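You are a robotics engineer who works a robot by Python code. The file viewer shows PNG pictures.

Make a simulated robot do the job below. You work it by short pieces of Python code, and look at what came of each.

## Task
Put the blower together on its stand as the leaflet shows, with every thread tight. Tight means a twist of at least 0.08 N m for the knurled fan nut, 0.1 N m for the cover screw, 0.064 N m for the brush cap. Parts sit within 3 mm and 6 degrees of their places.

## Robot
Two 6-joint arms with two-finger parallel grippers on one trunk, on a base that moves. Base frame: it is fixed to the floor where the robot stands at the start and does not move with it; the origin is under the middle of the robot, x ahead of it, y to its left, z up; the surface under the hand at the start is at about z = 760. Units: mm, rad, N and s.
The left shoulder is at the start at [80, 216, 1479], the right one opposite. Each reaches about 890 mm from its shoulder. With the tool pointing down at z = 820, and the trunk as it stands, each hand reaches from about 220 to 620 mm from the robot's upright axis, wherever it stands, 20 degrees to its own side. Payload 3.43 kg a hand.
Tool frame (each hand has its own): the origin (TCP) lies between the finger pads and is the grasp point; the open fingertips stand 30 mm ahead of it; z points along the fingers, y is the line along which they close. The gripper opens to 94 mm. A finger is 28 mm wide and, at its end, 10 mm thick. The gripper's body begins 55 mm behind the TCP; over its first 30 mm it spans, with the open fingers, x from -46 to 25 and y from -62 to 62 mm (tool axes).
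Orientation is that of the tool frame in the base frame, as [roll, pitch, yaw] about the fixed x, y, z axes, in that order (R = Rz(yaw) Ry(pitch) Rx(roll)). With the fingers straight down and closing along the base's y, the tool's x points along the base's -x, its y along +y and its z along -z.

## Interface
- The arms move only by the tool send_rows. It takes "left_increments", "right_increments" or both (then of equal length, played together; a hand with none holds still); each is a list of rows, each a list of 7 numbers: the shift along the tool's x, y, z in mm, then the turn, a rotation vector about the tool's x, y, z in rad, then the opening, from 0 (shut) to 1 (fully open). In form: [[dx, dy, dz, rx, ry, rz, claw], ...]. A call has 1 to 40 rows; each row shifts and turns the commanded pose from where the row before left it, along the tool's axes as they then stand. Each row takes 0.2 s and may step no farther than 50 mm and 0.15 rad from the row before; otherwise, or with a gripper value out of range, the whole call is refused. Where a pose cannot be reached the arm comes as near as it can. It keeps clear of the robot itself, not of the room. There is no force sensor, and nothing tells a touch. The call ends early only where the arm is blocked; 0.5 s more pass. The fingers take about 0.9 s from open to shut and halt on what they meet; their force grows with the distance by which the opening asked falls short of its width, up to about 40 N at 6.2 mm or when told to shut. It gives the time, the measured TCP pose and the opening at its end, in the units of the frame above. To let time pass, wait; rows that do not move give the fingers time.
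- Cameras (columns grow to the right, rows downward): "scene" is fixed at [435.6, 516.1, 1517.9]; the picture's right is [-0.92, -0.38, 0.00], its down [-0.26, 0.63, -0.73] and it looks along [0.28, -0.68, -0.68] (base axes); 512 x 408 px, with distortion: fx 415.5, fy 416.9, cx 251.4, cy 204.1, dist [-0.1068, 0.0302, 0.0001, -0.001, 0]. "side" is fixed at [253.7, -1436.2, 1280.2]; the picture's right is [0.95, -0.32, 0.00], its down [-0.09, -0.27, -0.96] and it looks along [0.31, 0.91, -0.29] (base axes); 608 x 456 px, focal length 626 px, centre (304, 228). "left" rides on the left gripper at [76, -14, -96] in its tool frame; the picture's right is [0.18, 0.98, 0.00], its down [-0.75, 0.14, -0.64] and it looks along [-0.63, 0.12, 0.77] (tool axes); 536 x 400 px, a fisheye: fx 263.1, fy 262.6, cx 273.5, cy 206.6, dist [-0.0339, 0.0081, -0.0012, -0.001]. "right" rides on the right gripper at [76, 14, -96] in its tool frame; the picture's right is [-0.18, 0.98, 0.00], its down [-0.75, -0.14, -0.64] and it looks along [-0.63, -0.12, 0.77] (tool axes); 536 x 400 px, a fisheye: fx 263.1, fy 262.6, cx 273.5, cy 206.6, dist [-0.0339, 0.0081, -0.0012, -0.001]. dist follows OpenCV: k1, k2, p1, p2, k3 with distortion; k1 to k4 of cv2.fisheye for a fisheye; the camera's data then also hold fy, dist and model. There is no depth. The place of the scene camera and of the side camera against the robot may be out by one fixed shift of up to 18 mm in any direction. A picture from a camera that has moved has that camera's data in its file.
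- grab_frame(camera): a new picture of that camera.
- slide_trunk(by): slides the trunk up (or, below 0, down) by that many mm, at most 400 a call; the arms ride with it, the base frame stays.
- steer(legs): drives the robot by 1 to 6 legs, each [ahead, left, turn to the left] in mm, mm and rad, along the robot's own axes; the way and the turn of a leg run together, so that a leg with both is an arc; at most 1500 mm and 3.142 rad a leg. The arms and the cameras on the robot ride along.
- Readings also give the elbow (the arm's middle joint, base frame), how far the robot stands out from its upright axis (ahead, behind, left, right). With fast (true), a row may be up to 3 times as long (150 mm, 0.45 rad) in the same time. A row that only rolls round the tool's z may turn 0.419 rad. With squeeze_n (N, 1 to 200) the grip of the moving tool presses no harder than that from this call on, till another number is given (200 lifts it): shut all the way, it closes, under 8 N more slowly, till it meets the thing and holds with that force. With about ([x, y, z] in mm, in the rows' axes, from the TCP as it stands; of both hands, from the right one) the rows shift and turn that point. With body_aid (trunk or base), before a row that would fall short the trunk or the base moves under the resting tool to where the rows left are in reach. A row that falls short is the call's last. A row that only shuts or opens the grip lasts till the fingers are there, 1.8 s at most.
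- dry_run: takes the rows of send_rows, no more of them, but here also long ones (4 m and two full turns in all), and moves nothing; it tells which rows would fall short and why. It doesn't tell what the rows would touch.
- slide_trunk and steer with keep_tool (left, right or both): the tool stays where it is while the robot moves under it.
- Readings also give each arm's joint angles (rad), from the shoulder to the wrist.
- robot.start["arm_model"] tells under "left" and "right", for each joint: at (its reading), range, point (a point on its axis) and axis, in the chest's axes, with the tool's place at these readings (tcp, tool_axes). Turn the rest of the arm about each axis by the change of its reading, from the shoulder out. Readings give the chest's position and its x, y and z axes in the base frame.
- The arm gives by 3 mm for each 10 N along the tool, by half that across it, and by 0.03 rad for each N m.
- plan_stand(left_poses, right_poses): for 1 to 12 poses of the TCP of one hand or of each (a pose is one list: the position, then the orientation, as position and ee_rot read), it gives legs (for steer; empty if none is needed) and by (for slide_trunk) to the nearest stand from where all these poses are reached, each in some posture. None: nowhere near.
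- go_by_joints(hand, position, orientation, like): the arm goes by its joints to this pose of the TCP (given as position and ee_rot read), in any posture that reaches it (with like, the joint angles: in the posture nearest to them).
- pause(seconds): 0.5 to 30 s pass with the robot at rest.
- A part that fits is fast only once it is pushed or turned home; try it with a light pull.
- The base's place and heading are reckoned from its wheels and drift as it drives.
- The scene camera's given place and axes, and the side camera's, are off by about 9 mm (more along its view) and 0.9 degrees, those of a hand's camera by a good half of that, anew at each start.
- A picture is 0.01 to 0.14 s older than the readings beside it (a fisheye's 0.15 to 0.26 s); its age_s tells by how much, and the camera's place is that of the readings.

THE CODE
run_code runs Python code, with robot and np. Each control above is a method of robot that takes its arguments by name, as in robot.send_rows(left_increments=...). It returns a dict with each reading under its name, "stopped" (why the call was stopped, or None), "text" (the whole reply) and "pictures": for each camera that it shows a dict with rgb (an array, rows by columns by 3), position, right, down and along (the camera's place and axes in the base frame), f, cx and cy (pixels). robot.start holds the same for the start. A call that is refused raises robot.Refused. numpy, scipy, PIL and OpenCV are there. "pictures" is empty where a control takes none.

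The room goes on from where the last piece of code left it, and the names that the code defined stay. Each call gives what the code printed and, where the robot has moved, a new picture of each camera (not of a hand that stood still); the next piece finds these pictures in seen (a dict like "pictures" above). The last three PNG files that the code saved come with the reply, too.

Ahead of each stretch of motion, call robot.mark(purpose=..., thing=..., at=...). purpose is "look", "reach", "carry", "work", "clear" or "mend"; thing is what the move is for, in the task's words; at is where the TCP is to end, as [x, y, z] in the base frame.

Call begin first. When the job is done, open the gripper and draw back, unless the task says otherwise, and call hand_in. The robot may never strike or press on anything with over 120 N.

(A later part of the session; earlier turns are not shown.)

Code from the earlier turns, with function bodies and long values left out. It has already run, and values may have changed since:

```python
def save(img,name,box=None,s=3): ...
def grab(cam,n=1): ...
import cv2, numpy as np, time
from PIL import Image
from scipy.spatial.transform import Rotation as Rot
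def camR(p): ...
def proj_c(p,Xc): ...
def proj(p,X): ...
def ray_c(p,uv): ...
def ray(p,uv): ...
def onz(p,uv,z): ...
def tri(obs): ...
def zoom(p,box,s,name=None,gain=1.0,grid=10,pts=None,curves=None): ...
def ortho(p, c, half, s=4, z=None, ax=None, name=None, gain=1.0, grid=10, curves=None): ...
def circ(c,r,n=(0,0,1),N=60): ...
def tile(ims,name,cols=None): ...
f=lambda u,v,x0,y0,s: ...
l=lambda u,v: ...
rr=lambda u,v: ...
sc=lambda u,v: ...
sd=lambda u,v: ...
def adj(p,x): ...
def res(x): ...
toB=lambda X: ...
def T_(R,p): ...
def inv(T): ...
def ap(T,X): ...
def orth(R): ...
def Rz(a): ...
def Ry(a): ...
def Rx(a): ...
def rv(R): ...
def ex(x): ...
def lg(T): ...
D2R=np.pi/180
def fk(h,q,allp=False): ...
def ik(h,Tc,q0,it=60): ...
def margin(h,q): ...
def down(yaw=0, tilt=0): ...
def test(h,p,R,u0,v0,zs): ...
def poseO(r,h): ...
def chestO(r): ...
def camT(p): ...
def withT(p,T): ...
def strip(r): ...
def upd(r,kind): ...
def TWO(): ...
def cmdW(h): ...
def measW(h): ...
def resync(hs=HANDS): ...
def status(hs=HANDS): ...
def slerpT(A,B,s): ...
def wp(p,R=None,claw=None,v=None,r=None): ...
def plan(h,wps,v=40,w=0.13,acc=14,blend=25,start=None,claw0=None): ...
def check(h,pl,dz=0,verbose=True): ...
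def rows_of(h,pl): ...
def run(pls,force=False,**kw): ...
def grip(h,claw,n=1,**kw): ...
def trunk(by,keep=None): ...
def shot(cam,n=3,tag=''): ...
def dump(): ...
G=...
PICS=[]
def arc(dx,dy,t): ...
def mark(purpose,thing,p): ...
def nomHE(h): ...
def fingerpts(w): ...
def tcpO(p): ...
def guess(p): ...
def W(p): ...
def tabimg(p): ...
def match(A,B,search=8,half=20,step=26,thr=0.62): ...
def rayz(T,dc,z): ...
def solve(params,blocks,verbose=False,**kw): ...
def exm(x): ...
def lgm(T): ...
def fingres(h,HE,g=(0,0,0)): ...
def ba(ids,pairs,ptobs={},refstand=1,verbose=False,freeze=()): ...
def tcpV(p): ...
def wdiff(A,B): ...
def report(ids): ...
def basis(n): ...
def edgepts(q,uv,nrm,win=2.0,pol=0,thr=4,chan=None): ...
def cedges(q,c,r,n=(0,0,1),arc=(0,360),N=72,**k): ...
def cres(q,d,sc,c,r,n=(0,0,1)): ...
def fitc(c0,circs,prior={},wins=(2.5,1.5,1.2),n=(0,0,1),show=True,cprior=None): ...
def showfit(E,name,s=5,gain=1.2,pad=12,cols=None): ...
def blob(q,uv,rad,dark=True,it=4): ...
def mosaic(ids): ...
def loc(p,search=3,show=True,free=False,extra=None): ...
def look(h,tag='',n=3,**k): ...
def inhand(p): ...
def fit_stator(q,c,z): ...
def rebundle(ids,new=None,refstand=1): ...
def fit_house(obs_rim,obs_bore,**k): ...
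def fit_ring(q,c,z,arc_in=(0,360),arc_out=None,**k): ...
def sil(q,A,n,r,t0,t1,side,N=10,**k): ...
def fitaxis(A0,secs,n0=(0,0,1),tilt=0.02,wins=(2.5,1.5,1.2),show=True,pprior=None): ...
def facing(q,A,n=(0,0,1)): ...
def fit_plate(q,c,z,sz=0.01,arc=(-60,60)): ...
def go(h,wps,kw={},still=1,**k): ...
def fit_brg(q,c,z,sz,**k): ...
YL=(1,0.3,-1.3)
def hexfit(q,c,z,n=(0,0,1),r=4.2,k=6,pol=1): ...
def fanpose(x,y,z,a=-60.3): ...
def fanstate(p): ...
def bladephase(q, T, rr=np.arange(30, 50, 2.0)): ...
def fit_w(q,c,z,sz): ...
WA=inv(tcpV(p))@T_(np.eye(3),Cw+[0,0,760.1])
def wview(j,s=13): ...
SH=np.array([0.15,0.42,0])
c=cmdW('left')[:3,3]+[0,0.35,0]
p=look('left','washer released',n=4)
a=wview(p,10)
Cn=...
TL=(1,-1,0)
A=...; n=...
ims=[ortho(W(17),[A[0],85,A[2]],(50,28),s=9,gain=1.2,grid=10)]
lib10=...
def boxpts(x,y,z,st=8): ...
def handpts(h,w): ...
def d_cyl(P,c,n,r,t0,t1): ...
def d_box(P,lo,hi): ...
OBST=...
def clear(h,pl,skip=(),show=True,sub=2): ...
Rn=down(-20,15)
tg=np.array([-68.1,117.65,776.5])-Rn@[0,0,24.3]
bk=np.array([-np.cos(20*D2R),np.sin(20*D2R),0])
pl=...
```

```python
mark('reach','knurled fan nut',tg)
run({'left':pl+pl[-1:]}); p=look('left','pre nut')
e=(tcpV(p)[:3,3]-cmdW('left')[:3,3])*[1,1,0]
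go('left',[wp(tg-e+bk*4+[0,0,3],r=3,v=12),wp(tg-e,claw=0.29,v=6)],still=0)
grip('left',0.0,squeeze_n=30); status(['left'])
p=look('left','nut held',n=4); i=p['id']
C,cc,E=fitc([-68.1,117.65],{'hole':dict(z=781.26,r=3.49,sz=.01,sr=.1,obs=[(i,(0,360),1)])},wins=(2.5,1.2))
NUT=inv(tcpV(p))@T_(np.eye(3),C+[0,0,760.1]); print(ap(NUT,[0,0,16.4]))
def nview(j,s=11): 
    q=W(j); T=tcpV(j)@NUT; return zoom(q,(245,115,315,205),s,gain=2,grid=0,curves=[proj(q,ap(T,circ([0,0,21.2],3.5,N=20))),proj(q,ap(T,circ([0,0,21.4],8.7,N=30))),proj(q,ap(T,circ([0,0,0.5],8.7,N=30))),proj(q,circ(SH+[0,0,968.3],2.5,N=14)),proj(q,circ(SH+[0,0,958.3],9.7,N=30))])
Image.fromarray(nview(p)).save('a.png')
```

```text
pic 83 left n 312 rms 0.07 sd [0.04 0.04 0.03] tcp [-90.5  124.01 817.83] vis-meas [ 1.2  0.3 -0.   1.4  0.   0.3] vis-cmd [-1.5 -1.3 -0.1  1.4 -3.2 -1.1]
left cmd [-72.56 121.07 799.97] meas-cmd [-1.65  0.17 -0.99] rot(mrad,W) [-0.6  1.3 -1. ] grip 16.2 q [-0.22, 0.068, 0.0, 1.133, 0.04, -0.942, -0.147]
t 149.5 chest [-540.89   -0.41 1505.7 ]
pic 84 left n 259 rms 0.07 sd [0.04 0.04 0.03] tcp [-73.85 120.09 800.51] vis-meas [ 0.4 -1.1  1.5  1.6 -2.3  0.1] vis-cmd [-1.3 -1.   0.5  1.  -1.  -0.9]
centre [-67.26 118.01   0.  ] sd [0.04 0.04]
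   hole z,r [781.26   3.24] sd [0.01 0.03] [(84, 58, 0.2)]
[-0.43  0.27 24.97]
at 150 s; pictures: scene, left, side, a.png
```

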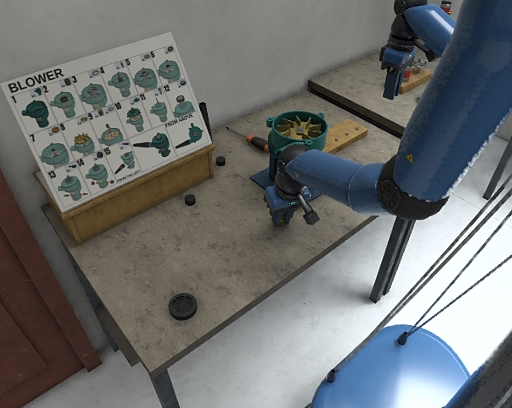

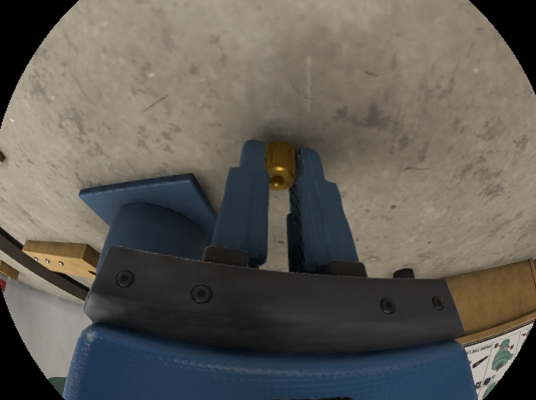

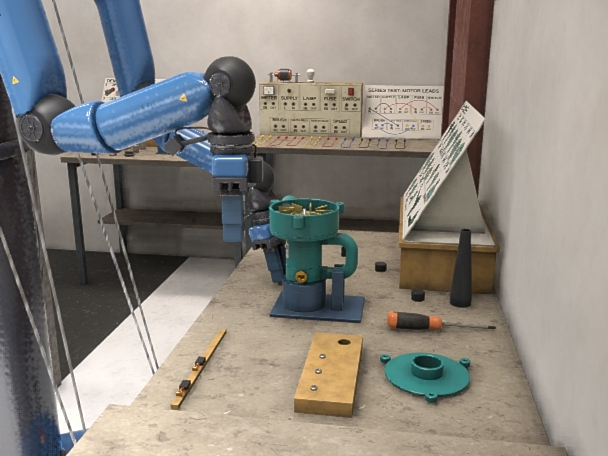

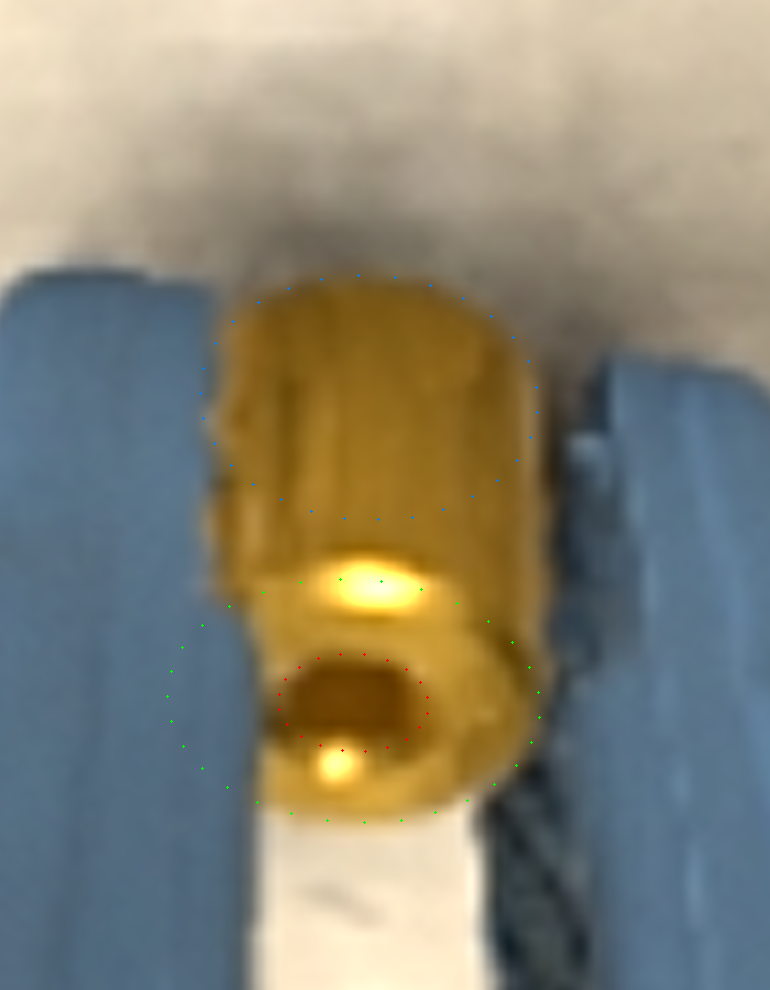

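```python
def nutpose(x,y,z,yaw): 
    R=down(yaw,15); return T_(R,np.array([x,y,z])-R@NUT[:3,3])
mark('carry','knurled fan nut',nutpose(SH[0],SH[1],958.3,15)[:3,3])
c=cmdW('left')[:3,3]; Th=nutpose(SH[0]+1,SH[1]+0.9,986,15); Tt=nutpose(SH[0]+1,SH[1]+0.9,973,15)
pl=plan('left',[wp(c+bk*8+[0,0,14],v=14,r=8),wp(c+bk*55+[0,10,60],r=40),wp([-115,115,1028],r=45),wp(Th[:3,3],Th[:3,:3],r=8),wp(Tt[:3,3],v=8)])
check('left',pl); clear('left',pl); run({'left':pl+pl[-1:]*2}); status(['left'])
p=look('left','nut over tip',n=4); T=tcpV(p)@NUT; print(T[:3,3],T[:2,2]*1000); ps=shot('side',5)
tile([nview(p),ortho(W(ps),SH+[0,0,978],(20,25),s=19,ax=facing(W(ps),SH+[0,0,975]),gain=1.3,grid=5,curves=[ap(T,circ([0,0,0.5],8.7,N=30))])],'a.png')
```

```text
left rows 16 worst margin,joint,row (np.float64(0.319), 5, 9) err 0.0 end q [-0.51  0.31  0.    1.49 -0.18 -1.62  0.75]
left clearance {'bench': (13.8, 0), 'outlet': (14.3, 0), 'bosses': (22.5, 10), 'volute': (22.1, 12)}
left cmd [  -5.42   -0.7  1013.41] meas-cmd [-1.24 -1.09 -0.8 ] rot(mrad,W) [-3.3 -0.4 -1.4] grip 16.2 q [-0.517, 0.309, 0.0, 1.499, -0.182, -1.618, 0.752]
t 153.2 chest [-540.57   -0.58 1505.8 ]
pic 85 left n 338 rms 0.13 sd [0.1  0.1  0.05] tcp [  -5.99   -1.52 1013.47] vis-meas [ 0.7  0.3  0.9  2.2 -0.1 -1.2] vis-cmd [-0.6 -0.8  0.1 -1.1 -0.5 -2.5]
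[  0.6    0.45 973.07] [-0.27  2.46]
at 153 s; pictures: scene, left, side, a.png
```

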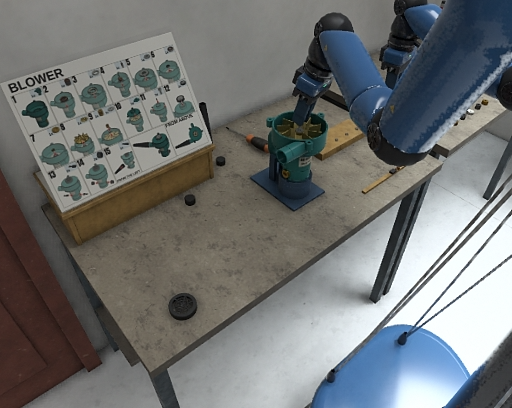

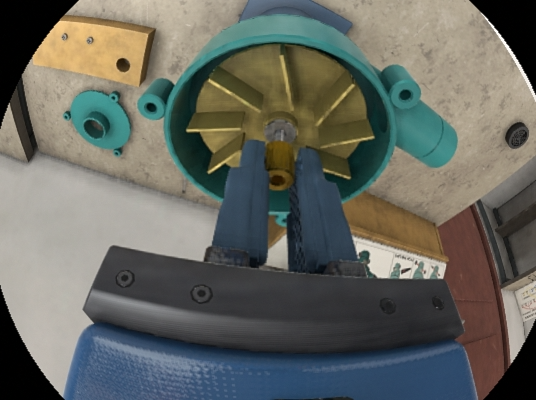

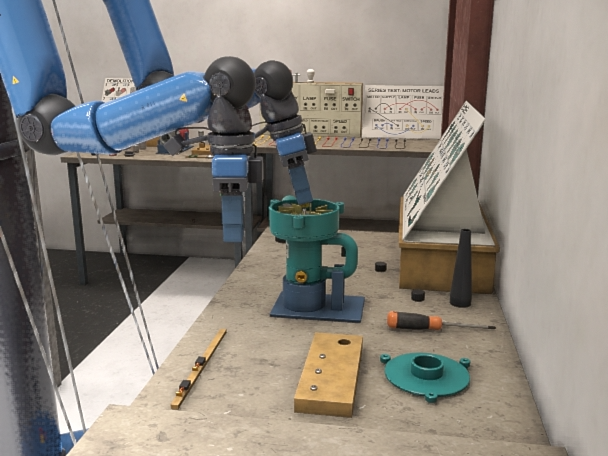

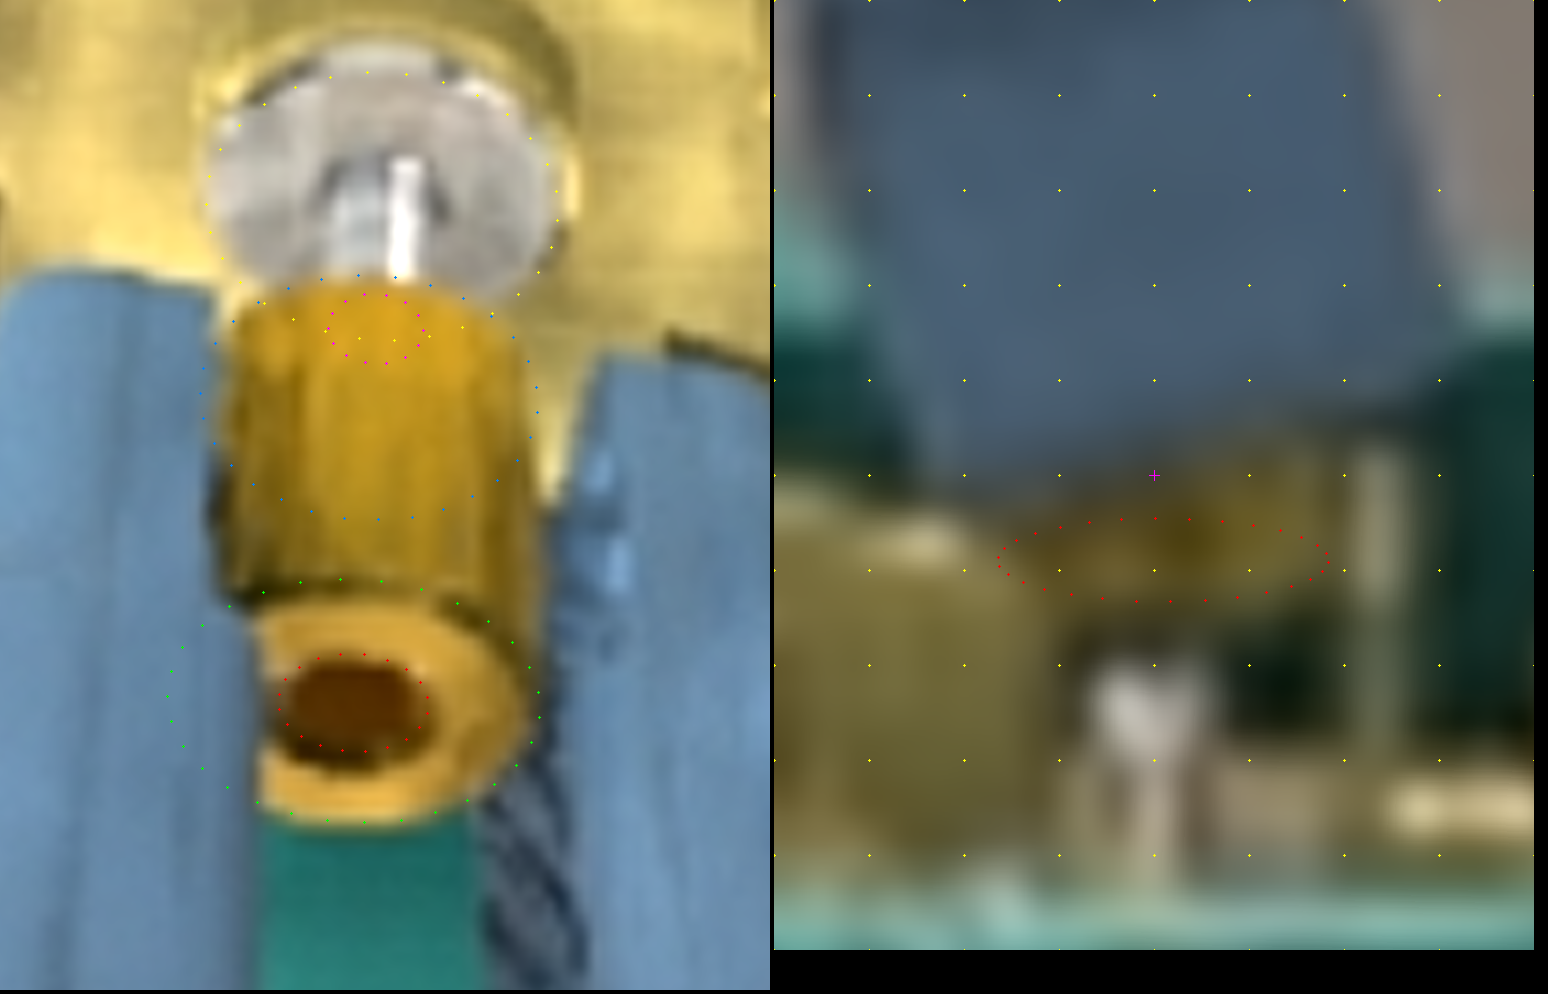

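```python
c=cmdW('left')[:3,3]+[-0.45,0,0]
go('left',[wp(c+[0,0,-2],v=2,r=.5),wp(c+[0,0,-8.5],v=2)],still=2); status(['left'])
p=look('left','nut on tip',n=3); T=tcpV(p)@NUT; print(T[:3,3],T[:2,2]*1000)
Image.fromarray(nview(p,9)).save('a.png')
```

```text
left cmd [  -5.87   -0.7  1004.91] meas-cmd [-1.36 -1.28  0.5 ] rot(mrad,W) [-3.3 -0.4 -1.4] grip 16.2 q [-0.517, 0.305, 0.0, 1.48, -0.182, -1.597, 0.756]
t 154.7 chest [-540.71   -0.54 1505.8 ]
pic 87 left n 322 rms 0.12 sd [0.09 0.1  0.05] tcp [  -6.46   -1.66 1005.54] vis-meas [ 0.8  0.3  0.1  2.6  0.4 -1.5] vis-cmd [-0.6 -1.   0.6 -0.8 -0.  -2.8]
[  0.12   0.32 965.13] [0.23 2.13]
at 155 s; pictures: scene, left, side, a.png
```

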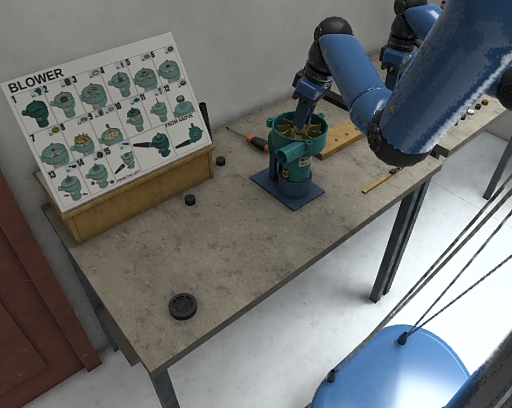

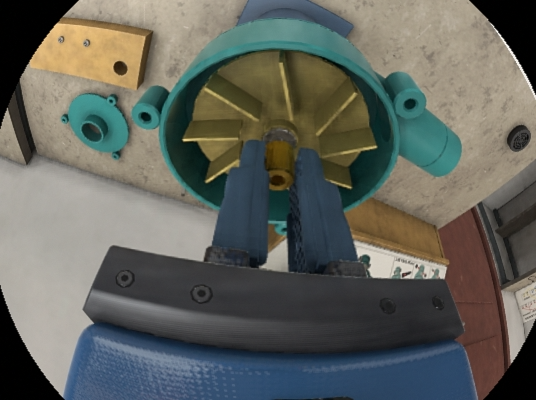

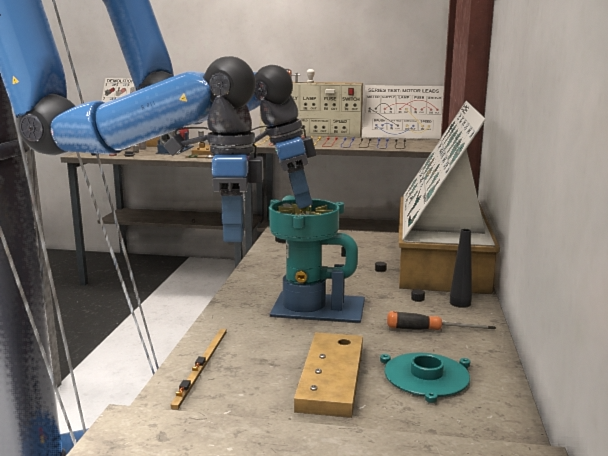

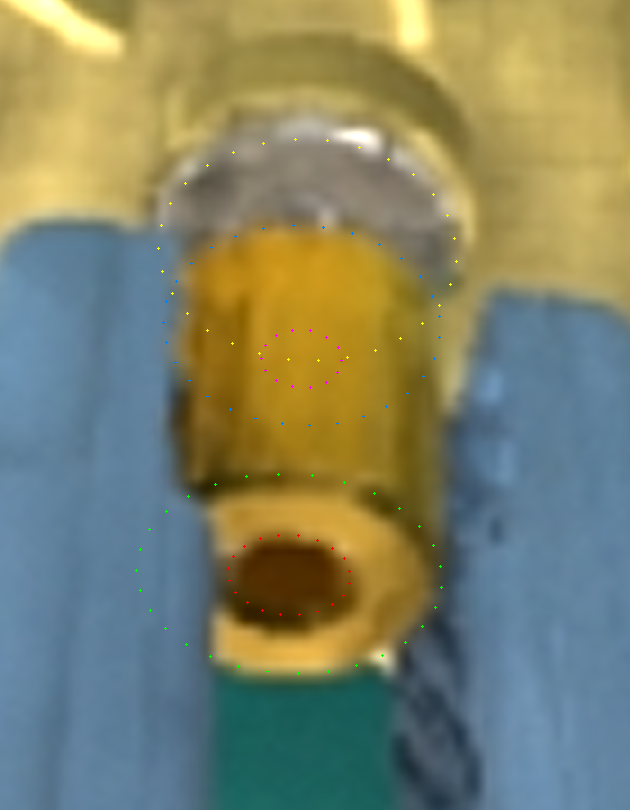

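```python
c=cmdW('left')[:3,3]
go('left',[wp(c+[0,0,-5],v=2)],still=2); status(['left'])
p=look('left','nut on thread',n=3); T=tcpV(p)@NUT; print(T[:3,3],T[:2,2]*1000, 'blades',bladephase(W(p),T_(np.eye(3),[SH[0],SH[1],946.3])))
```

```text
left cmd [ -5.87  -0.7  999.91] meas-cmd [-0.25 -1.04  2.6 ] rot(mrad,W) [-0.9 -1.9 -0.8] grip 16.2 q [-0.518, 0.307, 0.0, 1.468, -0.183, -1.587, 0.759]
t 155.8 chest [-540.94   -0.32 1506.6 ]
pic 88 left n 321 rms 0.13 sd [0.09 0.1  0.05] tcp [  -6.54   -1.98 1002.79] vis-meas [-0.4 -0.2  0.3  1.2  0.2 -1.9] vis-cmd [-0.7 -1.3  2.9  0.3 -1.7 -2.8]
[  0.11   0.03 962.39] [-1.42  1.06] blades -8.5
at 156 s; pictures: scene, side
```

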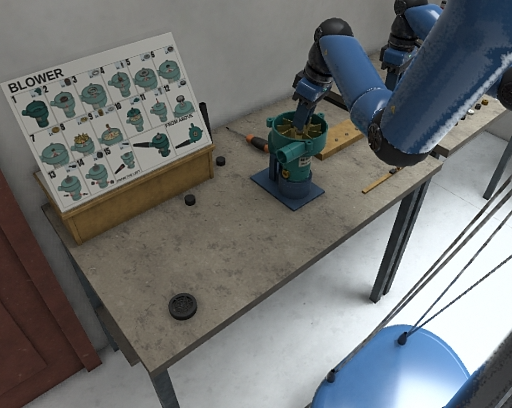

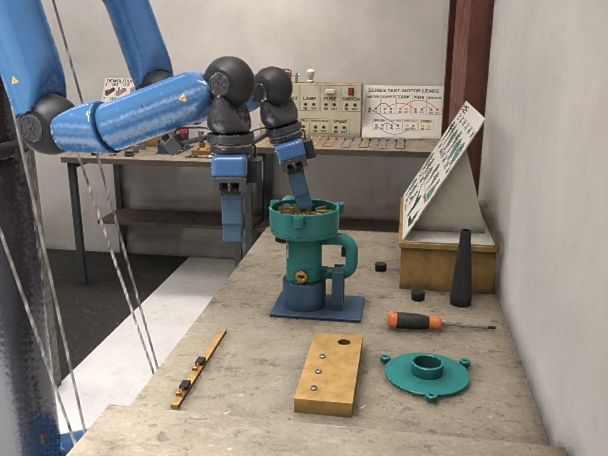

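```python
def spin(h,centre,axis,ang,adv=0,step=0.14,claw=None,start=None):
    """turn the commanded pose about a line; adv: advance along the axis"""
    T0=cmdW(h) if start is None else start; axis=np.array(axis,float); n=max(2,int(np.ceil(abs(ang)/step))+1); cl=G['claw'][h] if claw is None else claw
    w=np.ones(n); w[0]=w[-1]=0.5; s=np.cumsum(w)/w.sum(); out=[]
    for t in s:
        R=Rot.from_rotvec(axis*ang*t).as_matrix(); out.append((T_(R,centre-R@centre+axis*adv*t)@T0,cl))
    return out
import inspect
mark('work','knurled fan nut',nutpose(SH[0],SH[1],961.5,-75)[:3,3])
cen=ap(cmdW('left')@NUT,[0,0,0])
pl=spin('left',cen,(0,0,1),-90*D2R,adv=0.3); check('left',pl); clear('left',pl)
run({'left':pl+pl[-1:]*2}); status(['left'])
p=look('left','nut quarter',n=3); T=tcpV(p)@NUT; print(T[:3,3],T[:2,2]*1000, 'blades',bladephase(W(p),T_(np.eye(3),[SH[0],SH[1],946.3])))
Image.fromarray(nview(p,9)).save('a.png')
```

```text
left rows 13 worst margin,joint,row (np.float64(0.402), 5, 12) err 0.0 end q [-0.33  0.33  0.    1.42  0.22 -1.6  -0.95]
left clearance {'volute': (34.1, 6), 'outlet': (39.8, 5)}
left cmd [  -1.32    7.89 1000.21] meas-cmd [ 0.05 -1.    2.29] rot(mrad,W) [-5.3 -3.4  6.5] grip 16.2 q [-0.335, 0.325, 0.0, 1.442, 0.216, -1.609, -0.941]
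t 158.9 chest [-540.84   -0.49 1506.6 ]
pic 89 left n 138 rms 0.11 sd [0.21 0.19 0.13] tcp [  -2.22    6.85 1002.15] vis-meas [-1.  -0.  -0.4 -1.6 -1.8 -1.2] vis-cmd [-0.9 -1.   1.9 -6.9 -5.2  5.3]
[  0.04   0.01 961.8 ] [-3.82  6.69] blades -8.25
at 159 s; pictures: scene, left, side, a.png
```

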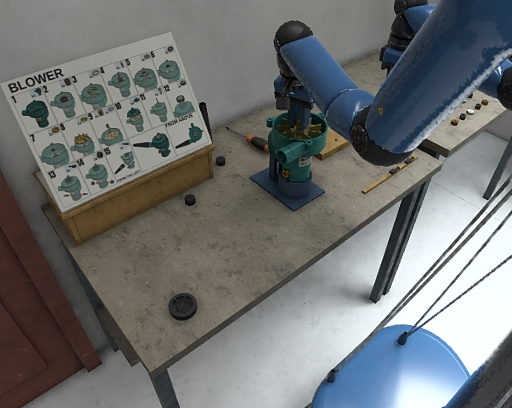

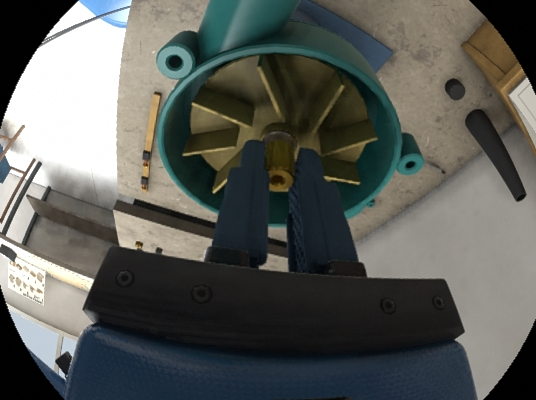

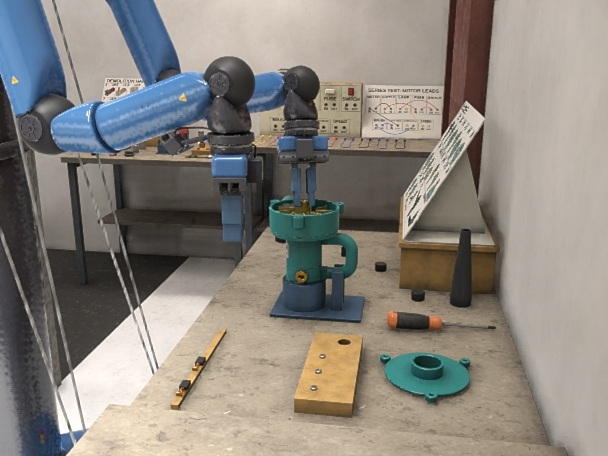

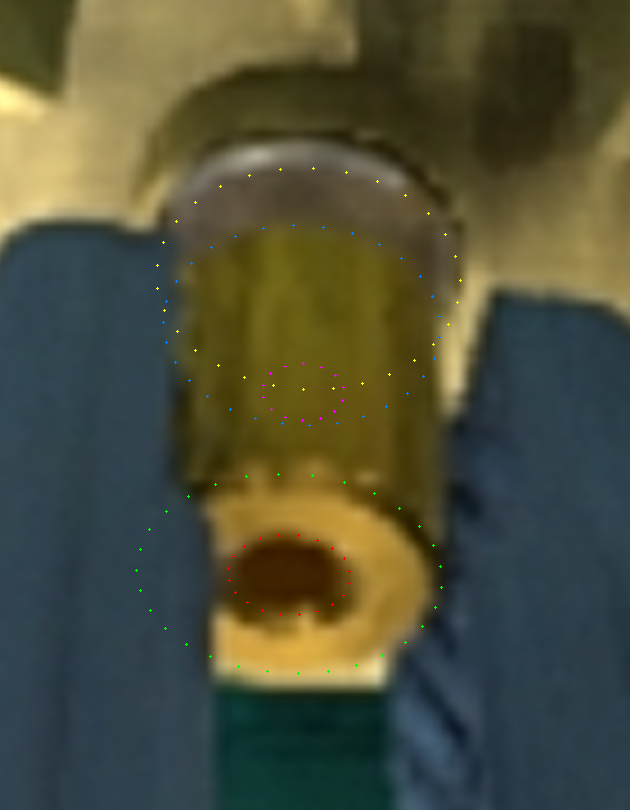

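```python
def rolls(p,y0,y1,claw,z1=None,step=22):
    n=max(2,int(np.ceil(abs(y1-y0)/step))+1); w=np.ones(n); w[0]=w[-1]=0.5; s=np.cumsum(w)/w.sum(); p=np.array(p,float); z1=p[2] if z1 is None else z1
    return [(T_(down(y0+(y1-y0)*t),[p[0],p[1],p[2]+(z1-p[2])*t]),claw) for t in s]
AX=np.array([SH[0]+0.6,SH[1]+0.7,0])
T0=cmdW('left'); T1=T0.copy(); T1[2,3]+=1.5
pl=[(T1,0.27),(T1,0.27),(T1,0.27)]+plan('left',[wp(AX+[0,0,1001.5],down(-60),0.27)],start=T1,claw0=0.27)
check('left',pl); run({'left':pl})
pl=rolls(AX+[0,0,1001.5],-60,135,0.27); check('left',pl); clear('left',pl)
print(np.round(rows_of('left',pl)[:3],4))
run({'left':pl+pl[-1:]}); status(['left'])
p=look('left','nut regrip open',n=3); i=p['id']
def nuttop(p,z,cp=None):
    C,cc,E=fitc(SH[:2],{'hole':dict(z=z,r=3.4,sz=.5,sr=.1,obs=[(p['id'],(0,360),1)])},wins=(2,1.2),show=False,cprior=cp); return C+[0,0,cc['hole'][0]]
nt=nuttop(p,983,0.05); print(nt,ap(inv(tcpV(p)),nt))
```

```text
left rows 9 worst margin,joint,row (np.float64(0.286), 5, 8) err 0.0 end q [-0.43  0.44  0.    1.28 -0.   -1.72 -0.61]
left rows 10 worst margin,joint,row (np.float64(0.211), 6, 9) err 0.0 end q [-0.43  0.44  0.    1.28 -0.   -1.72  2.79]
left clearance {'volute': (30.9, 0), 'outlet': (30.7, 3), 'bosses': (39.6, 1)}
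[[-0.    0.    0.   -0.    0.   -0.19  0.27]
 [ 0.    0.    0.    0.    0.   -0.38  0.27]
 [ 0.    0.    0.    0.    0.   -0.38  0.27]]
left cmd [   0.75    1.12 1001.5 ] meas-cmd [-0.95 -1.23  0.01] rot(mrad,W) [ 4.7 -0.3  4.1] grip 25.7 q [-0.438, 0.438, 0.0, 1.288, -0.005, -1.73, 2.8]
t 163.5 chest [-540.71   -0.31 1506.2 ]
pic 90 left n 0 rms None sd [0.66 0.65 0.63] tcp [  -0.04    0.1  1001.51] vis-meas [ 0.2  0.2 -0.  -0.2  0.  -0.2] vis-cmd [-0.8 -1.   0.   4.5 -0.3  4. ]
[  0.09   0.29 981.96] [ 0.01 -0.16 19.55]
at 163 s; pictures: scene, left, side
```

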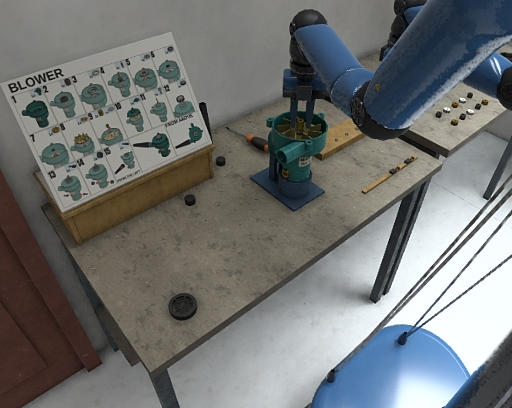

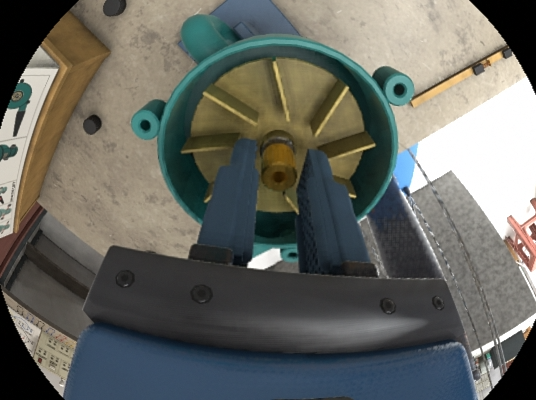

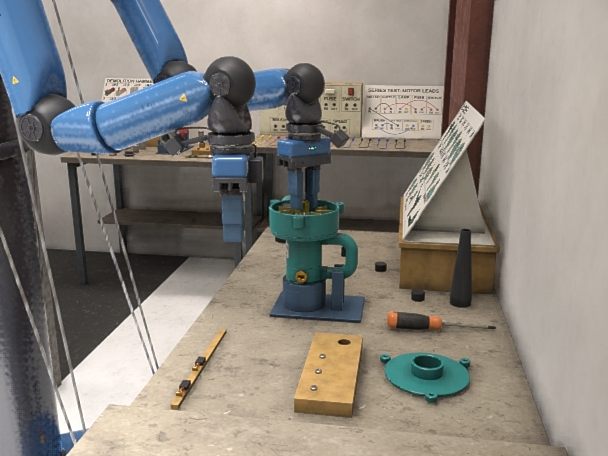

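```python
s=open('lib4.py').read()
s=s.replace("    b=cv2.GaussianBlur(o,(0,0),1.5); s=b.sum(2)","""    for zz in (972,925):
        if q['position'][2]>zz+5:
            tt=(zz-q['position'][2])/(G['zt']-q['position'][2]); ok&=np.hypot(q['position'][0]+tt*(_UU-q['position'][0]),q['position'][1]+tt*(_VV-q['position'][1]))>69
    ok&=~((_UU>178)&(_VV>108))&~((_UU>42)&(_UU<122)&(_VV<-160)&(_VV>-385))
    if p['cam'] in HANDS: ok&=~((uv[...,1]>250)&(uv[...,0]>90)&(uv[...,0]<465))
    b=cv2.GaussianBlur(o,(0,0),1.5); s=b.sum(2)""")
open('lib4.py','w').write(s); exec(s)
loc(PICS[90]); print(nuttop(PICS[90],983,0.05), bladephase(W(90),T_(np.eye(3),[SH[0],SH[1],946.3])))
def nutinfo(p):
    print('hole in hand',ap(inv(tcpV(p)),nuttop(p,981,0.05)),'top',nuttop(p,981,0.05),'blades',bladephase(W(p),T_(np.eye(3),[SH[0],SH[1],946.3])))
grip('left',0.0,squeeze_n=12); status(['left'])
pl=rolls(cmdW('left')[:3,3],135,-185,0.0,z1=999.3,step=18); check('left',pl)
run({'left':pl+pl[-1:]*2}); status(['left'])
p=look('left','nut stroke 1',n=3); nutinfo(p)
```

```text
pic 90 left n 0 rms None sd [0.66 0.65 0.63] tcp [  -0.04    0.1  1001.51] vis-meas [ 0.2  0.2 -0.  -0.2  0.  -0.2] vis-cmd [-0.8 -1.   0.   4.5 -0.3  4. ]
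[  0.09   0.29 981.96] -6.5
left cmd [   0.75    1.12 1001.5 ] meas-cmd [-0.83 -0.83  0.41] rot(mrad,W) [ 4.  -1.   4.1] grip 16.7 q [-0.438, 0.44, 0.0, 1.288, -0.005, -1.73, 2.801]
t 164.6 chest [-540.85   -0.27 1506.2 ]
left rows 19 worst margin,joint,row (np.float64(0.207), 6, 18) err 0.0 end q [-0.43  0.44  0.    1.27 -0.   -1.72 -2.79]
left cmd [  0.75   1.12 999.3 ] meas-cmd [-1.71 -1.07  0.71] rot(mrad,W) [ 4.4 -6.  -1. ] grip 16.7 q [-0.438, 0.435, 0.0, 1.29, -0.005, -1.724, -2.791]
t 168.9 chest [-541.21   -0.23 1506.2 ]
pic 91 left n 294 rms 0.06 sd [0.09 0.15 0.07] tcp [  -1.41   -0.56 1000.9 ] vis-meas [-0.4 -0.6  0.9 -0.5  4.3  1.8] vis-cmd [-2.2 -1.7  1.6  3.9 -1.7  0.8]
hole in hand [ 1.4  -1.07 16.9 ] top [  0.11   0.46 984.01] blades -11.25
at 169 s; pictures: scene, left, side
```

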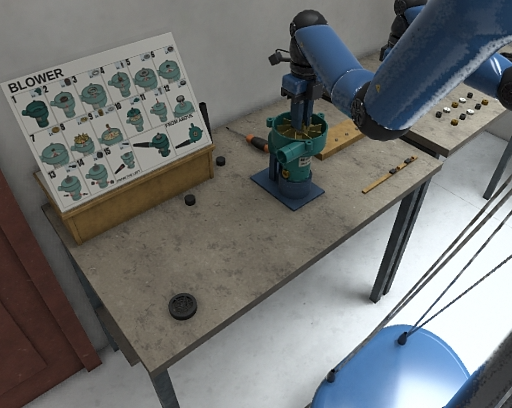

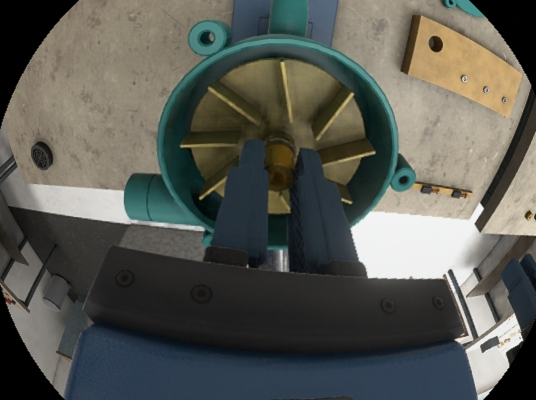

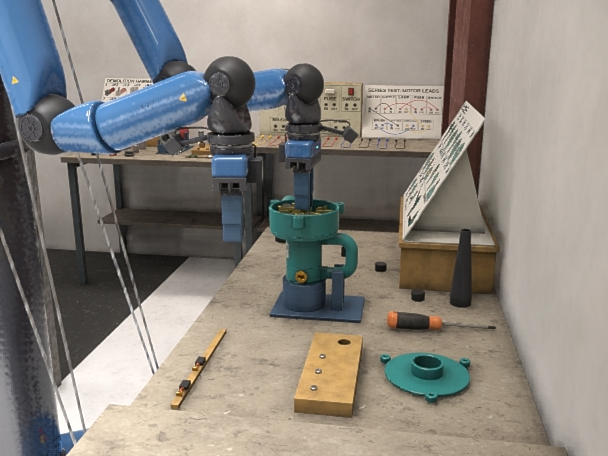

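```python
loc(PICS[90],search=12,free=True); print(nuttop(PICS[90],983,0.05), bladephase(W(90),T_(np.eye(3),[SH[0],SH[1],946.3])))
def nv2(j,z):
    q=W(j); return zoom(q,(245,115,315,205),9,gain=2.2,grid=0,curves=[proj(q,circ(SH+[0,0,z+21.2],3.5,N=20)),proj(q,circ(SH+[0,0,z+21.4],8.7,N=30)),proj(q,circ(SH+[0,0,z+.5],8.7,N=30)),proj(q,circ(SH+[0,0,958.3],9.7,N=30))])
tile([nv2(90,961.8),nv2(91,961.8)],'a.png')
tile([ortho(W(j),SH+[0,0,948.6],60,s=5,gain=1.7,grid=0) for j in (76,90,91)],'b.png')
```

```text
pic 90 left n 203 rms 0.07 sd [0.18 0.25 0.17] tcp [  -0.15    0.22 1001.8 ] vis-meas [  0.    0.3   0.3  -2.9   7.8 -66.2] vis-cmd [ -0.9  -0.9   0.3   1.8   7.4 -62.1]
[  0.06   0.28 982.61] -10.5
at 169 s; pictures: a.png, b.png
```

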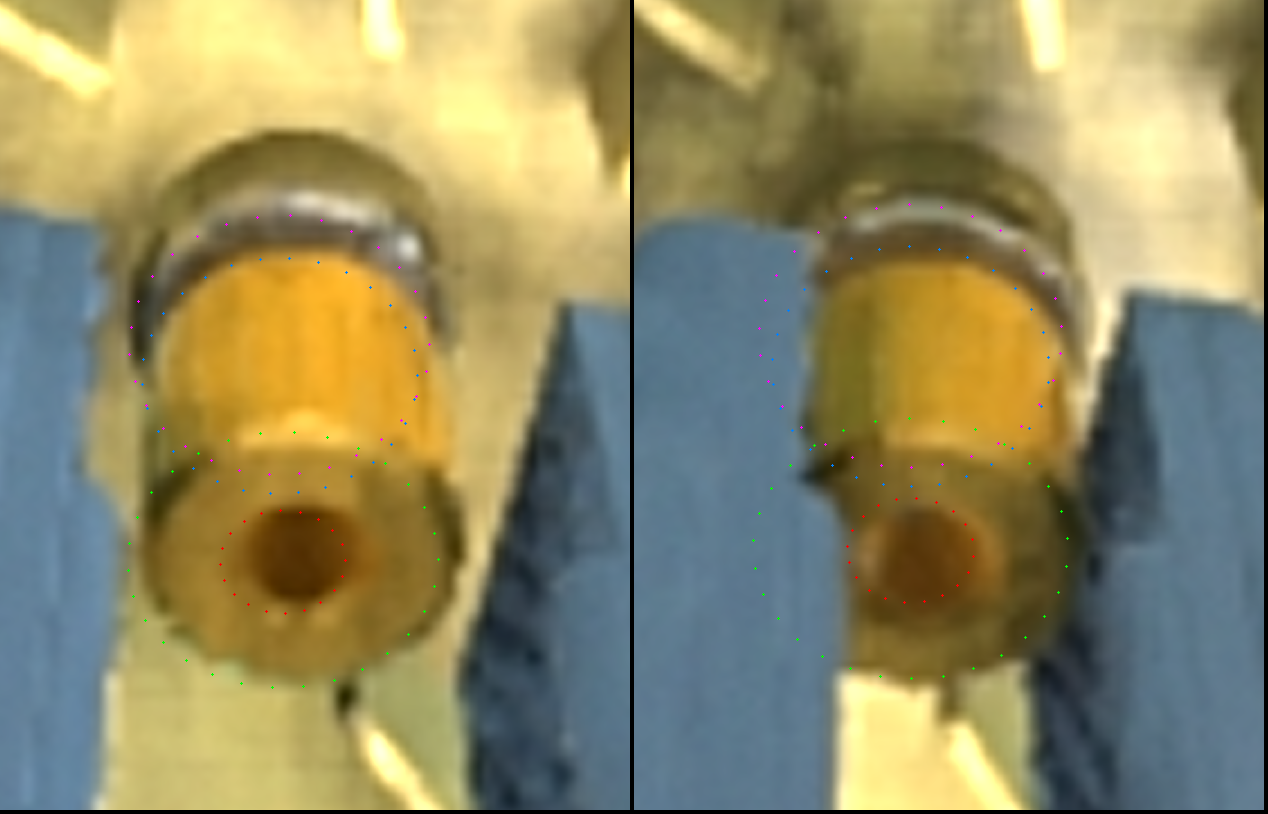

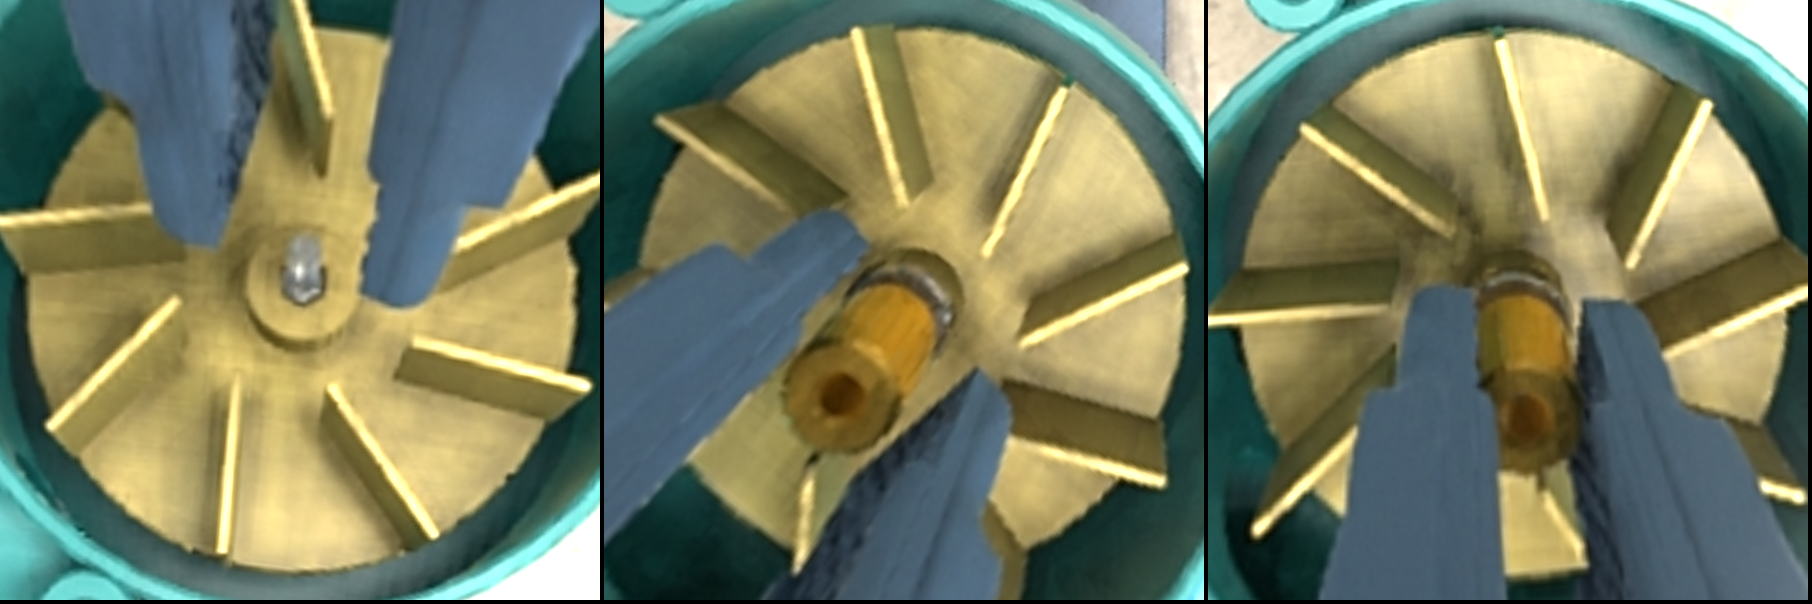

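```python
FT=lambda:T_(np.eye(3),[SH[0],SH[1],946.3])
c=cmdW('left')[:3,3]+[0.5,0.4,1.7]
pl=[(T_(down(-185),c),0.26)]*2+rolls(c,-185,60,0.26); run({'left':pl+pl[-1:]})
grip('left',0.0,squeeze_n=15)
p=look('left','nut regrip 2',n=3); b0=bladephase(W(p),FT()); 
pl=rolls(c,60,0,0.0,z1=c[2]-1,step=12); run({'left':pl+pl[-1:]*3}); status(['left'])
p=look('left','nut 60',n=3); print(b0,bladephase(W(p),FT()))
tile([nv2(p['id']-1,961.8),nv2(p['id'],961.8)],'a.png')
```

```text
pic 92 left n 185 rms 0.14 sd [0.14 0.17 0.07] tcp [   0.82    0.61 1001.07] vis-meas [ 0.9  1.   0.2  1.5  1.8 -1.8] vis-cmd [-0.4 -0.9  0.1  4.6 -0.2 -0.7]
left cmd [   1.25    1.52 1000.  ] meas-cmd [-1.   -1.63  1.01] rot(mrad,W) [-1.3 -2.6  0.1] grip 17.0 q [-0.435, 0.438, 0.0, 1.285, 0.0, -1.724, 0.436]
t 176.3 chest [-541.03   -0.14 1506.2 ]
pic 93 left n 360 rms 0.06 sd [0.07 0.1  0.04] tcp [   0.46    0.91 1000.92] vis-meas [ 0.2  1.  -0.1  1.9  1.4 -0.1] vis-cmd [-0.8 -0.6  0.9  0.7 -1.1  0. ]
-10.25 -10.5
at 176 s; pictures: scene, left, side, a.png
```

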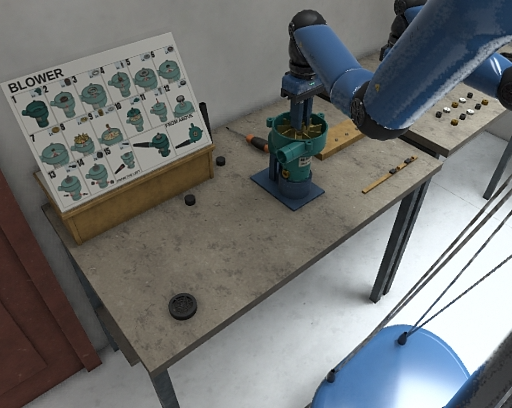

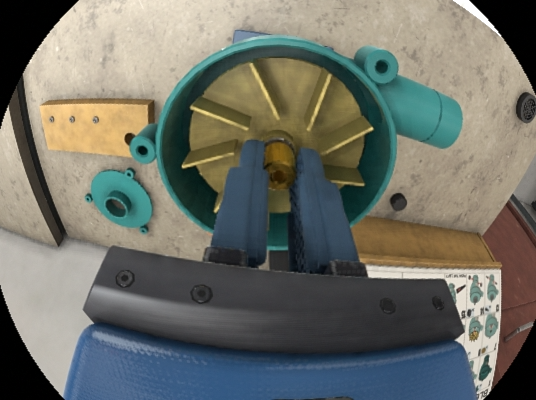

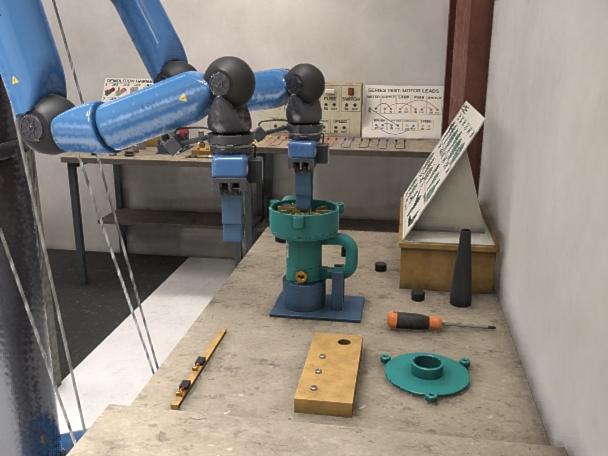

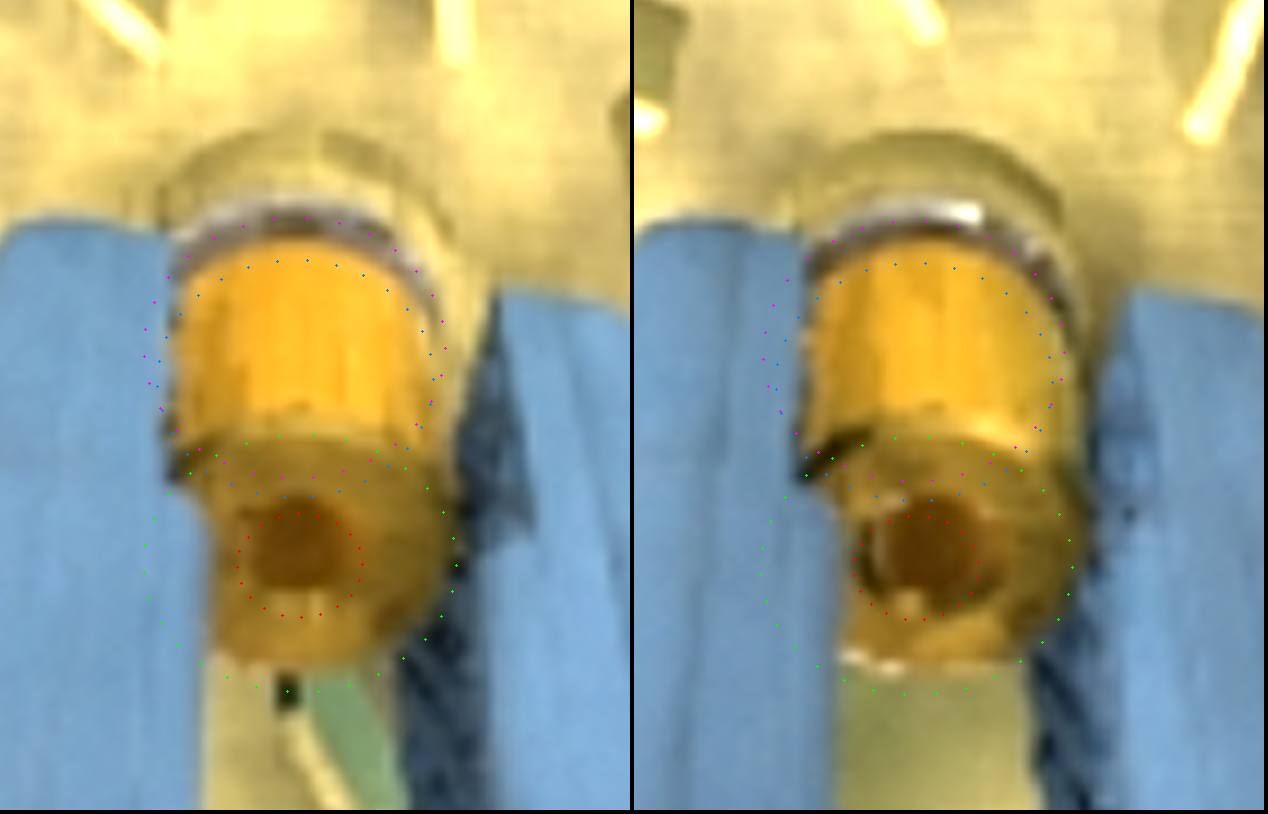

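```python
def stroke_report(tag):
    p=look('left',tag,n=2); print('   blades',bladephase(W(p),FT()),'grip',G['r']['left_grip_width']); return p
c=cmdW('left')[:3,3]
pl=rolls(c,0,-186,0.0,z1=c[2]-0.5,step=20); run({'left':pl+pl[-1:]*3}); pe=stroke_report('nut stroke 2 end')
def nut_stroke(y0=140,y1=-186,sq=15):
    c=np.array([1.2,1.4,1001.0]); yc=np.degrees(np.arctan2(-cmdW('left')[1,0],-cmdW('left')[0,0])); yc=yc-360 if yc>150 else yc
    pl=[(T_(down(yc),c),0.24)]*2+rolls(c,yc,y0,0.24,step=23); run({'left':pl})
    grip('left',0.0,squeeze_n=sq); ps=stroke_report('nut start')
    pl=rolls(c,y0,y1,0.0,z1=c[2]-1.0,step=20); run({'left':pl+pl[-1:]*3}); pe=stroke_report('nut end')
    print('advance',tcpV(ps)[2,3]-tcpV(pe)[2,3]); return ps,pe
ps,pe=nut_stroke()
tile([nv2(ps,960),nv2(pe,960)],'a.png')
```

```text
pic 94 left n 295 rms 0.05 sd [0.09 0.14 0.07] tcp [  -0.49    0.1  1000.3 ] vis-meas [-0.1  0.1 -1.3  0.9  1.8 -0. ] vis-cmd [-1.7 -1.4  0.8 -0.4  1.2 -1.6]
   blades -10.5 grip 17.0
pic 95 left n 123 rms 0.06 sd [0.21 0.32 0.2 ] tcp [  -0.03   -0.09 1001.49] vis-meas [ 0.1 -1.7  0.2  5.4  8.4  0.7] vis-cmd [-1.2 -1.5  0.5  3.   6.7  5.6]
   blades -11.0 grip 16.7
pic 96 left n 295 rms 0.05 sd [0.09 0.15 0.07] tcp [  -0.45   -0.36 1000.46] vis-meas [-0.2 -1.9  0.1  0.3  3.5  1.4] vis-cmd [-1.6 -1.8  0.5 -0.7  6.  -2.2]
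   blades -13.0 grip 16.5
advance 1.0354090755465677
at 189 s; pictures: scene, left, side, a.png
```

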